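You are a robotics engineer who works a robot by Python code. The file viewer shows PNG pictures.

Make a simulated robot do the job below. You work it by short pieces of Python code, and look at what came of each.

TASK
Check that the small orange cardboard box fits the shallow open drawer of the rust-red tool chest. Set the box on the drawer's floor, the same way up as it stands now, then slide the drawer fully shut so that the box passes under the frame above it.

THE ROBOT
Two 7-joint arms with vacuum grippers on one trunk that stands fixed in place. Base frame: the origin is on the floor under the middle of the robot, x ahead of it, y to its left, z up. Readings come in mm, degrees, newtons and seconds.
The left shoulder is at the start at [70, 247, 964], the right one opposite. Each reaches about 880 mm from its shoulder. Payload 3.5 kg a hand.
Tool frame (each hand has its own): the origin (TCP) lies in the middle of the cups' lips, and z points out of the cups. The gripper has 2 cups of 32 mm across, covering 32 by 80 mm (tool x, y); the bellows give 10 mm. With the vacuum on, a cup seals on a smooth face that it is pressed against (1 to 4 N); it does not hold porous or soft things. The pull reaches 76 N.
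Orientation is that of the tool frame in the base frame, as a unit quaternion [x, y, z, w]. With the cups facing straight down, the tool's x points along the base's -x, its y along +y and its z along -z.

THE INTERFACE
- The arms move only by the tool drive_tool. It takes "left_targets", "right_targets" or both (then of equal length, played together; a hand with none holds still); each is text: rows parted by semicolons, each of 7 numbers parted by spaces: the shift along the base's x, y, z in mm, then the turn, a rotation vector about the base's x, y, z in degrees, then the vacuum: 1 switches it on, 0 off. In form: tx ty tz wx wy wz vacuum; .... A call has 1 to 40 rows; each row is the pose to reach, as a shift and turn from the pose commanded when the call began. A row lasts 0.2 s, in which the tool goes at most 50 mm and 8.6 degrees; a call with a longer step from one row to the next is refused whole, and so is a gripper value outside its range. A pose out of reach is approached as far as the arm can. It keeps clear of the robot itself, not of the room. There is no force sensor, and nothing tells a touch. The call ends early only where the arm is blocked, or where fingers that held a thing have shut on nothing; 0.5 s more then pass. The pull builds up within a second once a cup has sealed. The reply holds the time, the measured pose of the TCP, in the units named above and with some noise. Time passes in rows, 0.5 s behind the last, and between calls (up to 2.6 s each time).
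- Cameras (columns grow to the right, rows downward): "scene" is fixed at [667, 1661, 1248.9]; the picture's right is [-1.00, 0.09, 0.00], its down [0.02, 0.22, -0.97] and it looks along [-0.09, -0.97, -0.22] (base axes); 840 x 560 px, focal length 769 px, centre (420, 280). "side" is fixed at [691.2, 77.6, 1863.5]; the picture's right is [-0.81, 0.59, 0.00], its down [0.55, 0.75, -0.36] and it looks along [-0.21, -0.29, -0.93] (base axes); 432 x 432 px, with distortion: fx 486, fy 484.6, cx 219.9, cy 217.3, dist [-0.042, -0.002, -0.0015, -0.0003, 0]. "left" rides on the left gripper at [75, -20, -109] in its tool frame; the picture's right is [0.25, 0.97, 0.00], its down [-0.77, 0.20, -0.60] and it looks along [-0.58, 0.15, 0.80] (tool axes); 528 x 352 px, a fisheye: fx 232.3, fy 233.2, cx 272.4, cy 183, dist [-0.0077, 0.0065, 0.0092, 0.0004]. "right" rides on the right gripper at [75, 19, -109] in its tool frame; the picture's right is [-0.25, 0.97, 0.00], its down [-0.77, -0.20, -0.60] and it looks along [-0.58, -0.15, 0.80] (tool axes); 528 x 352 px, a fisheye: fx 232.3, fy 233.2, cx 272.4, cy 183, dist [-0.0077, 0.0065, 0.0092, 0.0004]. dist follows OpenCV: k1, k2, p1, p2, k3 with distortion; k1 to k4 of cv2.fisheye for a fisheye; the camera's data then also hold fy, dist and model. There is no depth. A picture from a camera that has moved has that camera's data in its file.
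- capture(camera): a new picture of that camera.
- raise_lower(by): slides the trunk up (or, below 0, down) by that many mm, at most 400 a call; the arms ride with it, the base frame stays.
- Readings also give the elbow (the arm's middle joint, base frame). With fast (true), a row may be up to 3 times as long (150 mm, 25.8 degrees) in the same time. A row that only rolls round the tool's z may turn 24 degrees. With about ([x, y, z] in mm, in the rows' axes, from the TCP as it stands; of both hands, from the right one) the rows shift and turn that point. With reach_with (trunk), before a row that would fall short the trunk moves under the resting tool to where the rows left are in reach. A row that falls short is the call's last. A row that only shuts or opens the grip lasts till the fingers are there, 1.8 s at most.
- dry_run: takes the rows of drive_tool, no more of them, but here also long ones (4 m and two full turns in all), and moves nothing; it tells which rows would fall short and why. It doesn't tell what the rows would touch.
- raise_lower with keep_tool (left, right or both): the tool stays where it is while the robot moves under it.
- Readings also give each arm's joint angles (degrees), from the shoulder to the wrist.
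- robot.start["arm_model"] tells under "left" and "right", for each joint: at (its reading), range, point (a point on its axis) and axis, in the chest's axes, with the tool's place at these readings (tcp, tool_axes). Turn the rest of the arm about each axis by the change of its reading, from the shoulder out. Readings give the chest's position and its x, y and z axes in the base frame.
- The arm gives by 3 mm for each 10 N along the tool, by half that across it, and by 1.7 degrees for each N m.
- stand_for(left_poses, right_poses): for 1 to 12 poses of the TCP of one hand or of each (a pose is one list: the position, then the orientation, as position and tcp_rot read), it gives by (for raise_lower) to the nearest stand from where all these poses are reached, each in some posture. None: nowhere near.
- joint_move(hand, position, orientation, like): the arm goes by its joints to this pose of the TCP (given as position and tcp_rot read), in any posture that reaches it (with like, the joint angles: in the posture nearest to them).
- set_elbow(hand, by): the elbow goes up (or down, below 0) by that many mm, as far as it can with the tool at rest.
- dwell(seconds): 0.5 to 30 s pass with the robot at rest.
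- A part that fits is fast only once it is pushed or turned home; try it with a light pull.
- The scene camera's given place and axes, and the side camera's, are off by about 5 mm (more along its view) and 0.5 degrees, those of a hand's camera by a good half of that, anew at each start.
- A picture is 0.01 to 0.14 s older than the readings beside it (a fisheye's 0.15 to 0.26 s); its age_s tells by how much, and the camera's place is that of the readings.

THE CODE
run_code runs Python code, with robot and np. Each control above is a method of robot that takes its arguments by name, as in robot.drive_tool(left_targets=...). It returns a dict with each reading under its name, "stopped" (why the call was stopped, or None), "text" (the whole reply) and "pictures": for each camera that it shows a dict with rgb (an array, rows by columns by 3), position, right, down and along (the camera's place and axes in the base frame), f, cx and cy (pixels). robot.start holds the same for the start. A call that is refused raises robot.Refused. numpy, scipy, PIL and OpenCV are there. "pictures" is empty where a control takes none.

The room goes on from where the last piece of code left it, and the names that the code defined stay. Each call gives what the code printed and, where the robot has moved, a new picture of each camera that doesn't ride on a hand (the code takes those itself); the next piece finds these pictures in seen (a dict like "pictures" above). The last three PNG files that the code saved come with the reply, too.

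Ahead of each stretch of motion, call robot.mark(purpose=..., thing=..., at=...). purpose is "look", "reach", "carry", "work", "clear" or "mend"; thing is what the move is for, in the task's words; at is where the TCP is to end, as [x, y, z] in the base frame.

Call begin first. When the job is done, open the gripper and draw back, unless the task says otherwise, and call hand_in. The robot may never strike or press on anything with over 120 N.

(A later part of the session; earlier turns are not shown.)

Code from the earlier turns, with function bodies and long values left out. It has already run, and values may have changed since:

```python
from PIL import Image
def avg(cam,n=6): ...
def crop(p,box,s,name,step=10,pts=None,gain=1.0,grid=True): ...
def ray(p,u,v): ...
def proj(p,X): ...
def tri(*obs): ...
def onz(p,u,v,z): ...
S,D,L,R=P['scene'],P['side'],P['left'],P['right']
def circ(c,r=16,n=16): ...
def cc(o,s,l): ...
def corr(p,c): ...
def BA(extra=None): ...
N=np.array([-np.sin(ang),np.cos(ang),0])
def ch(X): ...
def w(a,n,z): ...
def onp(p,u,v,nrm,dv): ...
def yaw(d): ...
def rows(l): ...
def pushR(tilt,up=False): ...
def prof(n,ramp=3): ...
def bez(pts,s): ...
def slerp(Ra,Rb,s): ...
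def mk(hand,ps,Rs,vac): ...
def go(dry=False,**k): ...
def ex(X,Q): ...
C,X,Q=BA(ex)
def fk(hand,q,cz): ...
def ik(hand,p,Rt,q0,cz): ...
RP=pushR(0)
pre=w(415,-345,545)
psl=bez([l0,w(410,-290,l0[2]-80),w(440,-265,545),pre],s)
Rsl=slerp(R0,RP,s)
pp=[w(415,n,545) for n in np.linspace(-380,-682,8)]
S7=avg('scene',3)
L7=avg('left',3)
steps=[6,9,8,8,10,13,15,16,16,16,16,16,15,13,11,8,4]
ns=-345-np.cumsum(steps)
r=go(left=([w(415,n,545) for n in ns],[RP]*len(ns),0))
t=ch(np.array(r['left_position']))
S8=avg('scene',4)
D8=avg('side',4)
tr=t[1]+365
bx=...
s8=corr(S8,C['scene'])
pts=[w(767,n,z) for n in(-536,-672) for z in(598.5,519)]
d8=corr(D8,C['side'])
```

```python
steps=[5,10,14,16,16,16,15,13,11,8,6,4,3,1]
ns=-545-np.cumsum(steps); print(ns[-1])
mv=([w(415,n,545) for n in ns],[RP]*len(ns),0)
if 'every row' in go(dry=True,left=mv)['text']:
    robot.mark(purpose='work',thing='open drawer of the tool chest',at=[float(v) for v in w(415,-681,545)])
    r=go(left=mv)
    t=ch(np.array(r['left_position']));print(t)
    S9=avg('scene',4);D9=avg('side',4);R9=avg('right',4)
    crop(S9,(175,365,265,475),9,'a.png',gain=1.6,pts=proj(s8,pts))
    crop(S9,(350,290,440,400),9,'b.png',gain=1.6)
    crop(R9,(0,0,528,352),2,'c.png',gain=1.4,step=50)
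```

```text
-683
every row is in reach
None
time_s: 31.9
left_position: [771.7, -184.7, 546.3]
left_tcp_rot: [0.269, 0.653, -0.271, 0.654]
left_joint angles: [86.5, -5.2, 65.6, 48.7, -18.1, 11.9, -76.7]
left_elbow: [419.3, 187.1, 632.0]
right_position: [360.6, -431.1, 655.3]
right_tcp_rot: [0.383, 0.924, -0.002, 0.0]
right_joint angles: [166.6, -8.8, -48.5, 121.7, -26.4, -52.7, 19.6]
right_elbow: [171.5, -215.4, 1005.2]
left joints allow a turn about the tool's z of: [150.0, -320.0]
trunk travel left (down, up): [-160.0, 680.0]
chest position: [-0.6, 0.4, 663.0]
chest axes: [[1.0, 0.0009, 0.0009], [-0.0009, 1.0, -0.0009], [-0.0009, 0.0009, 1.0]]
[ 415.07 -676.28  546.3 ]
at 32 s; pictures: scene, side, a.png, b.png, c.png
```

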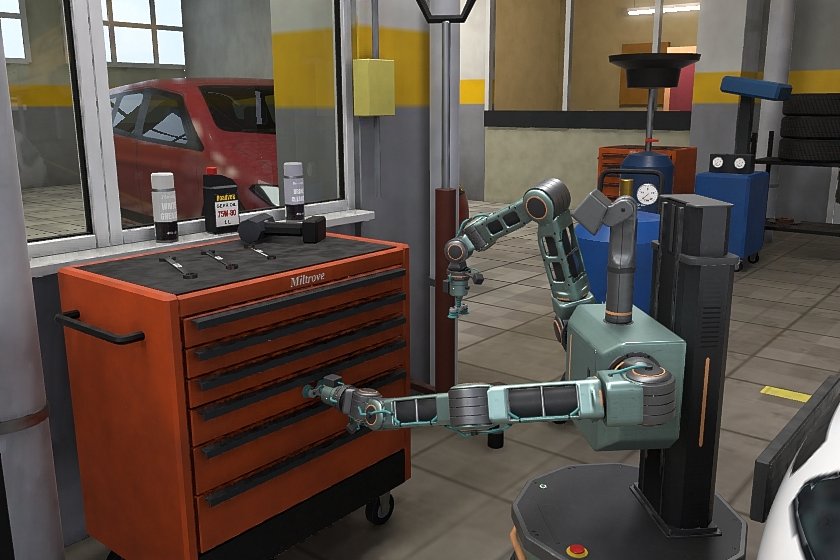

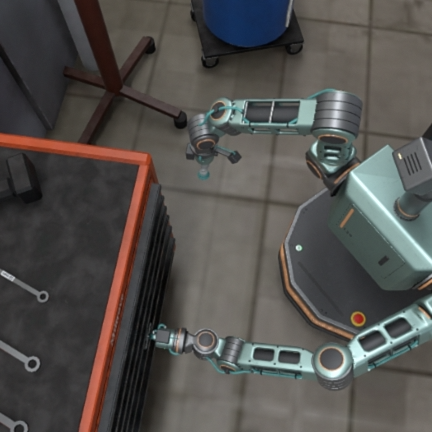

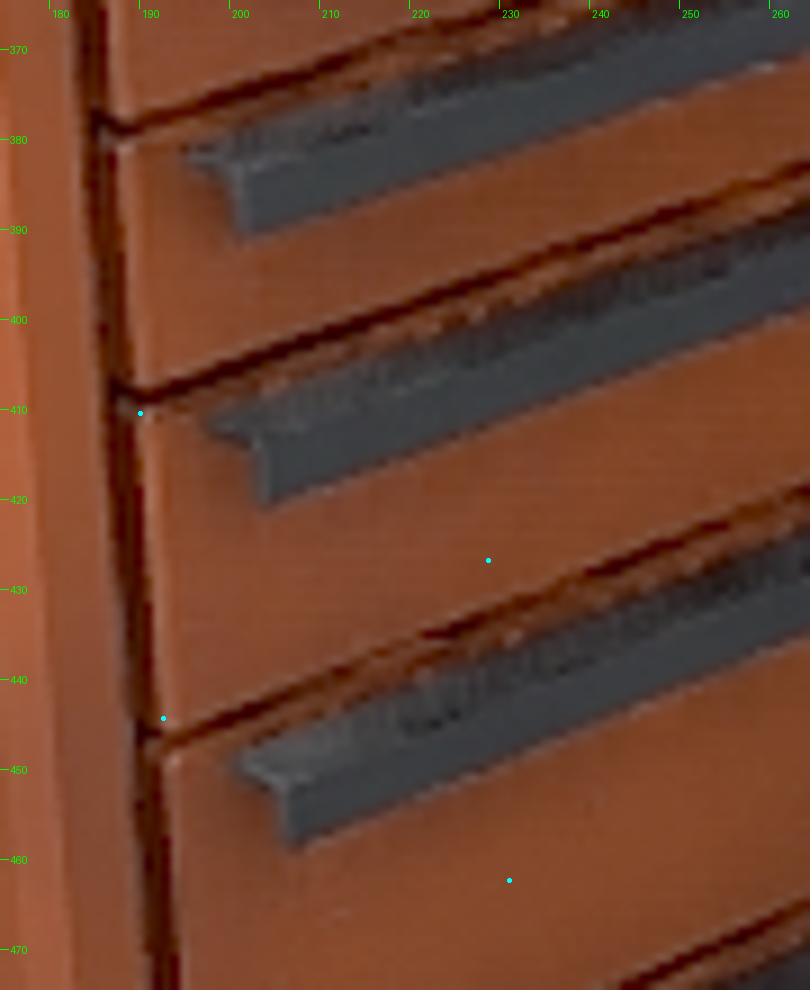

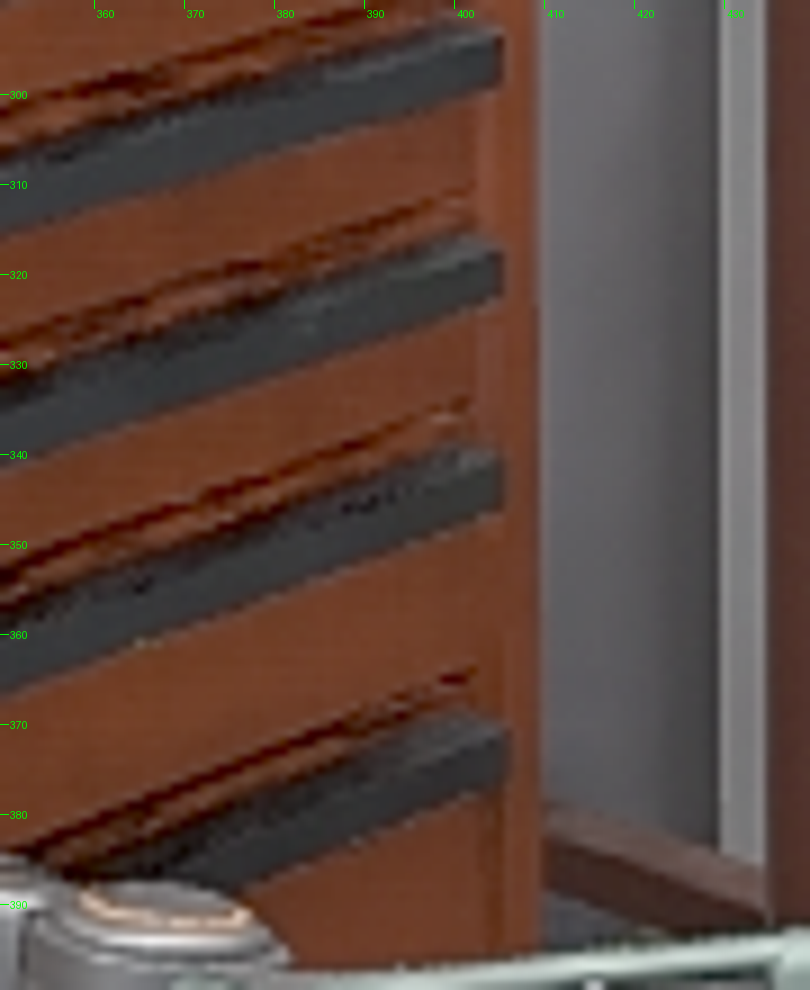

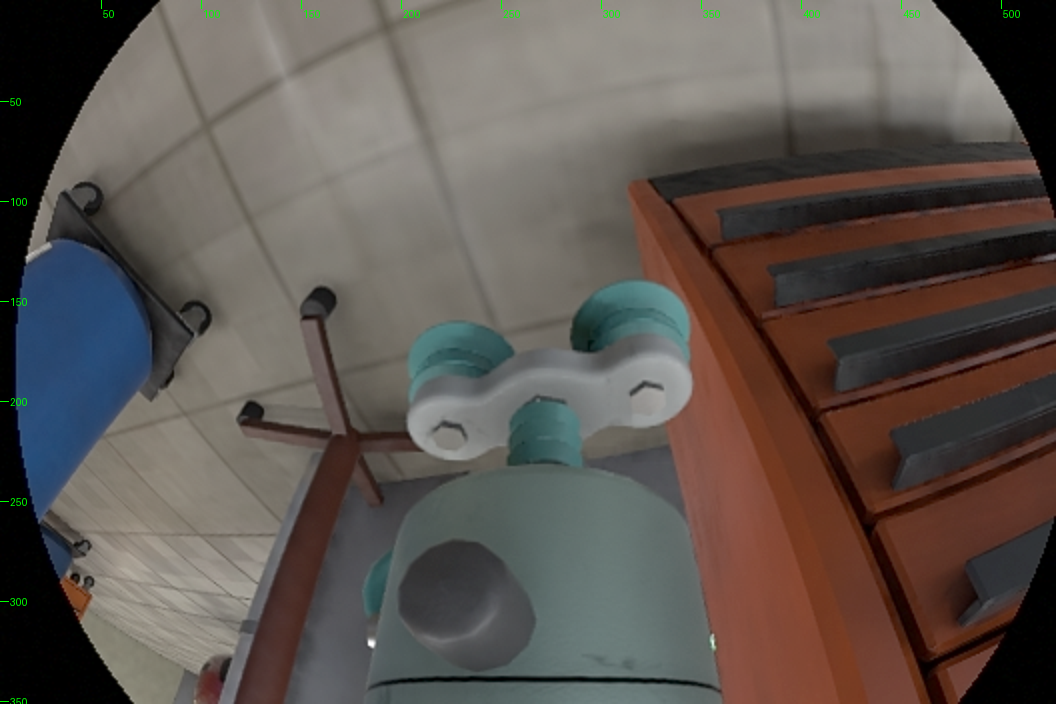

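```python
ns=-683+160*prof(7)
robot.mark(purpose='clear',thing='drawer of the tool chest',at=[float(v) for v in w(415,ns[-1],545)])
r=go(left=([w(415,n,545) for n in ns],[RP]*len(ns),0))
S10=avg('scene',4);R10=avg('right',4)
crop(S10,(175,365,265,475),9,'a.png',gain=1.6)
crop(R10,(300,70,528,340),4,'b.png',gain=1.4,step=50)
df=np.abs(S10['rgb'].astype(int)-S['rgb']).clip(0,85)*3
Image.fromarray(df.astype(np.uint8)).save('c.png')
```

```text
None
time_s: 33.7
left_position: [662.9, -75.9, 545.9]
left_tcp_rot: [0.269, 0.653, -0.27, 0.654]
left_joint angles: [92.5, 20.0, 61.6, 95.0, -27.7, 29.6, -90.0]
left_elbow: [415.0, 343.8, 662.7]
right_position: [360.1, -431.2, 654.0]
right_tcp_rot: [0.384, 0.923, -0.002, -0.001]
right_joint angles: [166.5, -8.8, -48.4, 121.8, -26.4, -52.6, 19.5]
right_elbow: [171.5, -215.4, 1005.2]
left joints allow a turn about the tool's z of: [130.0, -310.0]
trunk travel left (down, up): [-160.0, 680.0]
chest position: [0.5, -0.7, 665.0]
chest axes: [[1.0, 0.0, -0.0002], [0.0, 1.0, 0.0002], [0.0002, -0.0002, 1.0]]
at 34 s; pictures: scene, side, a.png, b.png, c.png
```

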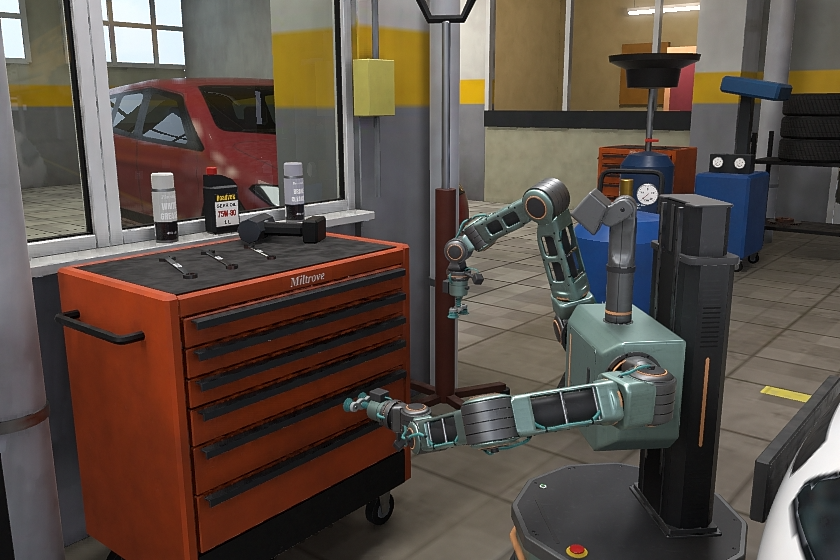

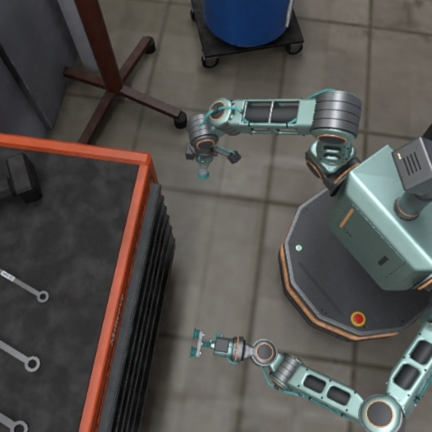

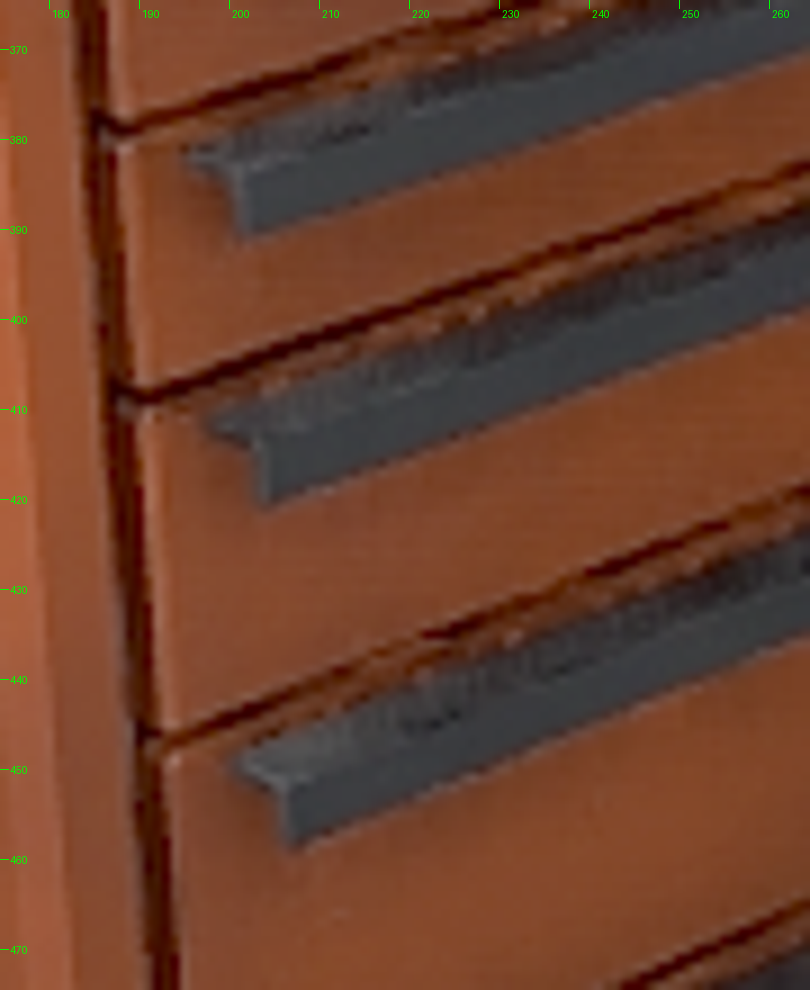

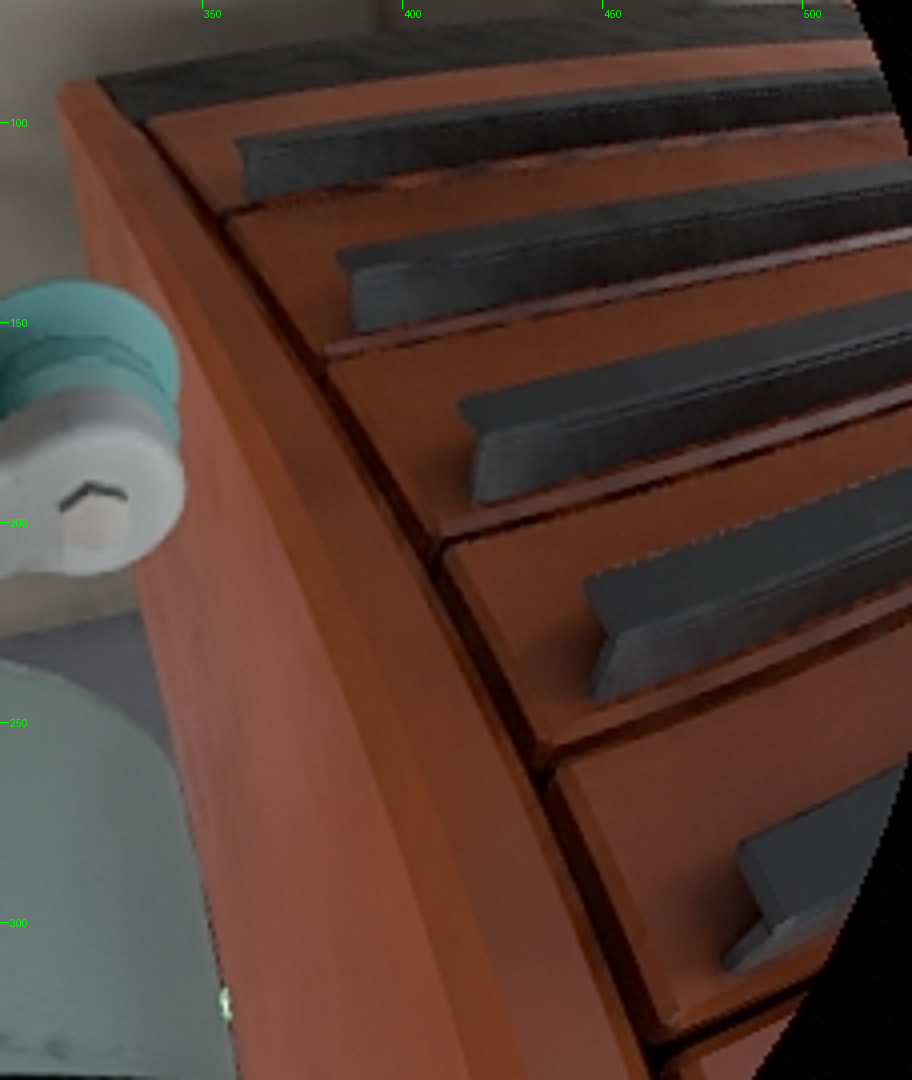

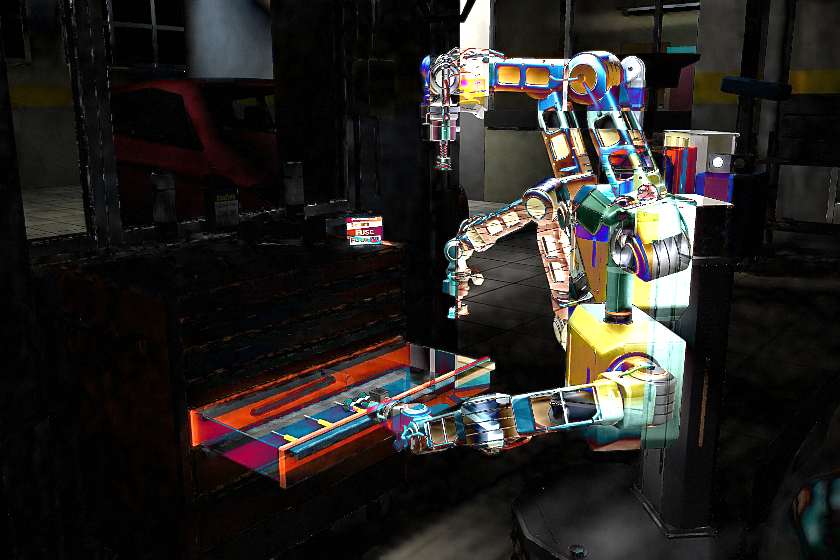

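Request:
hand_in()

```text
Handed in.
```

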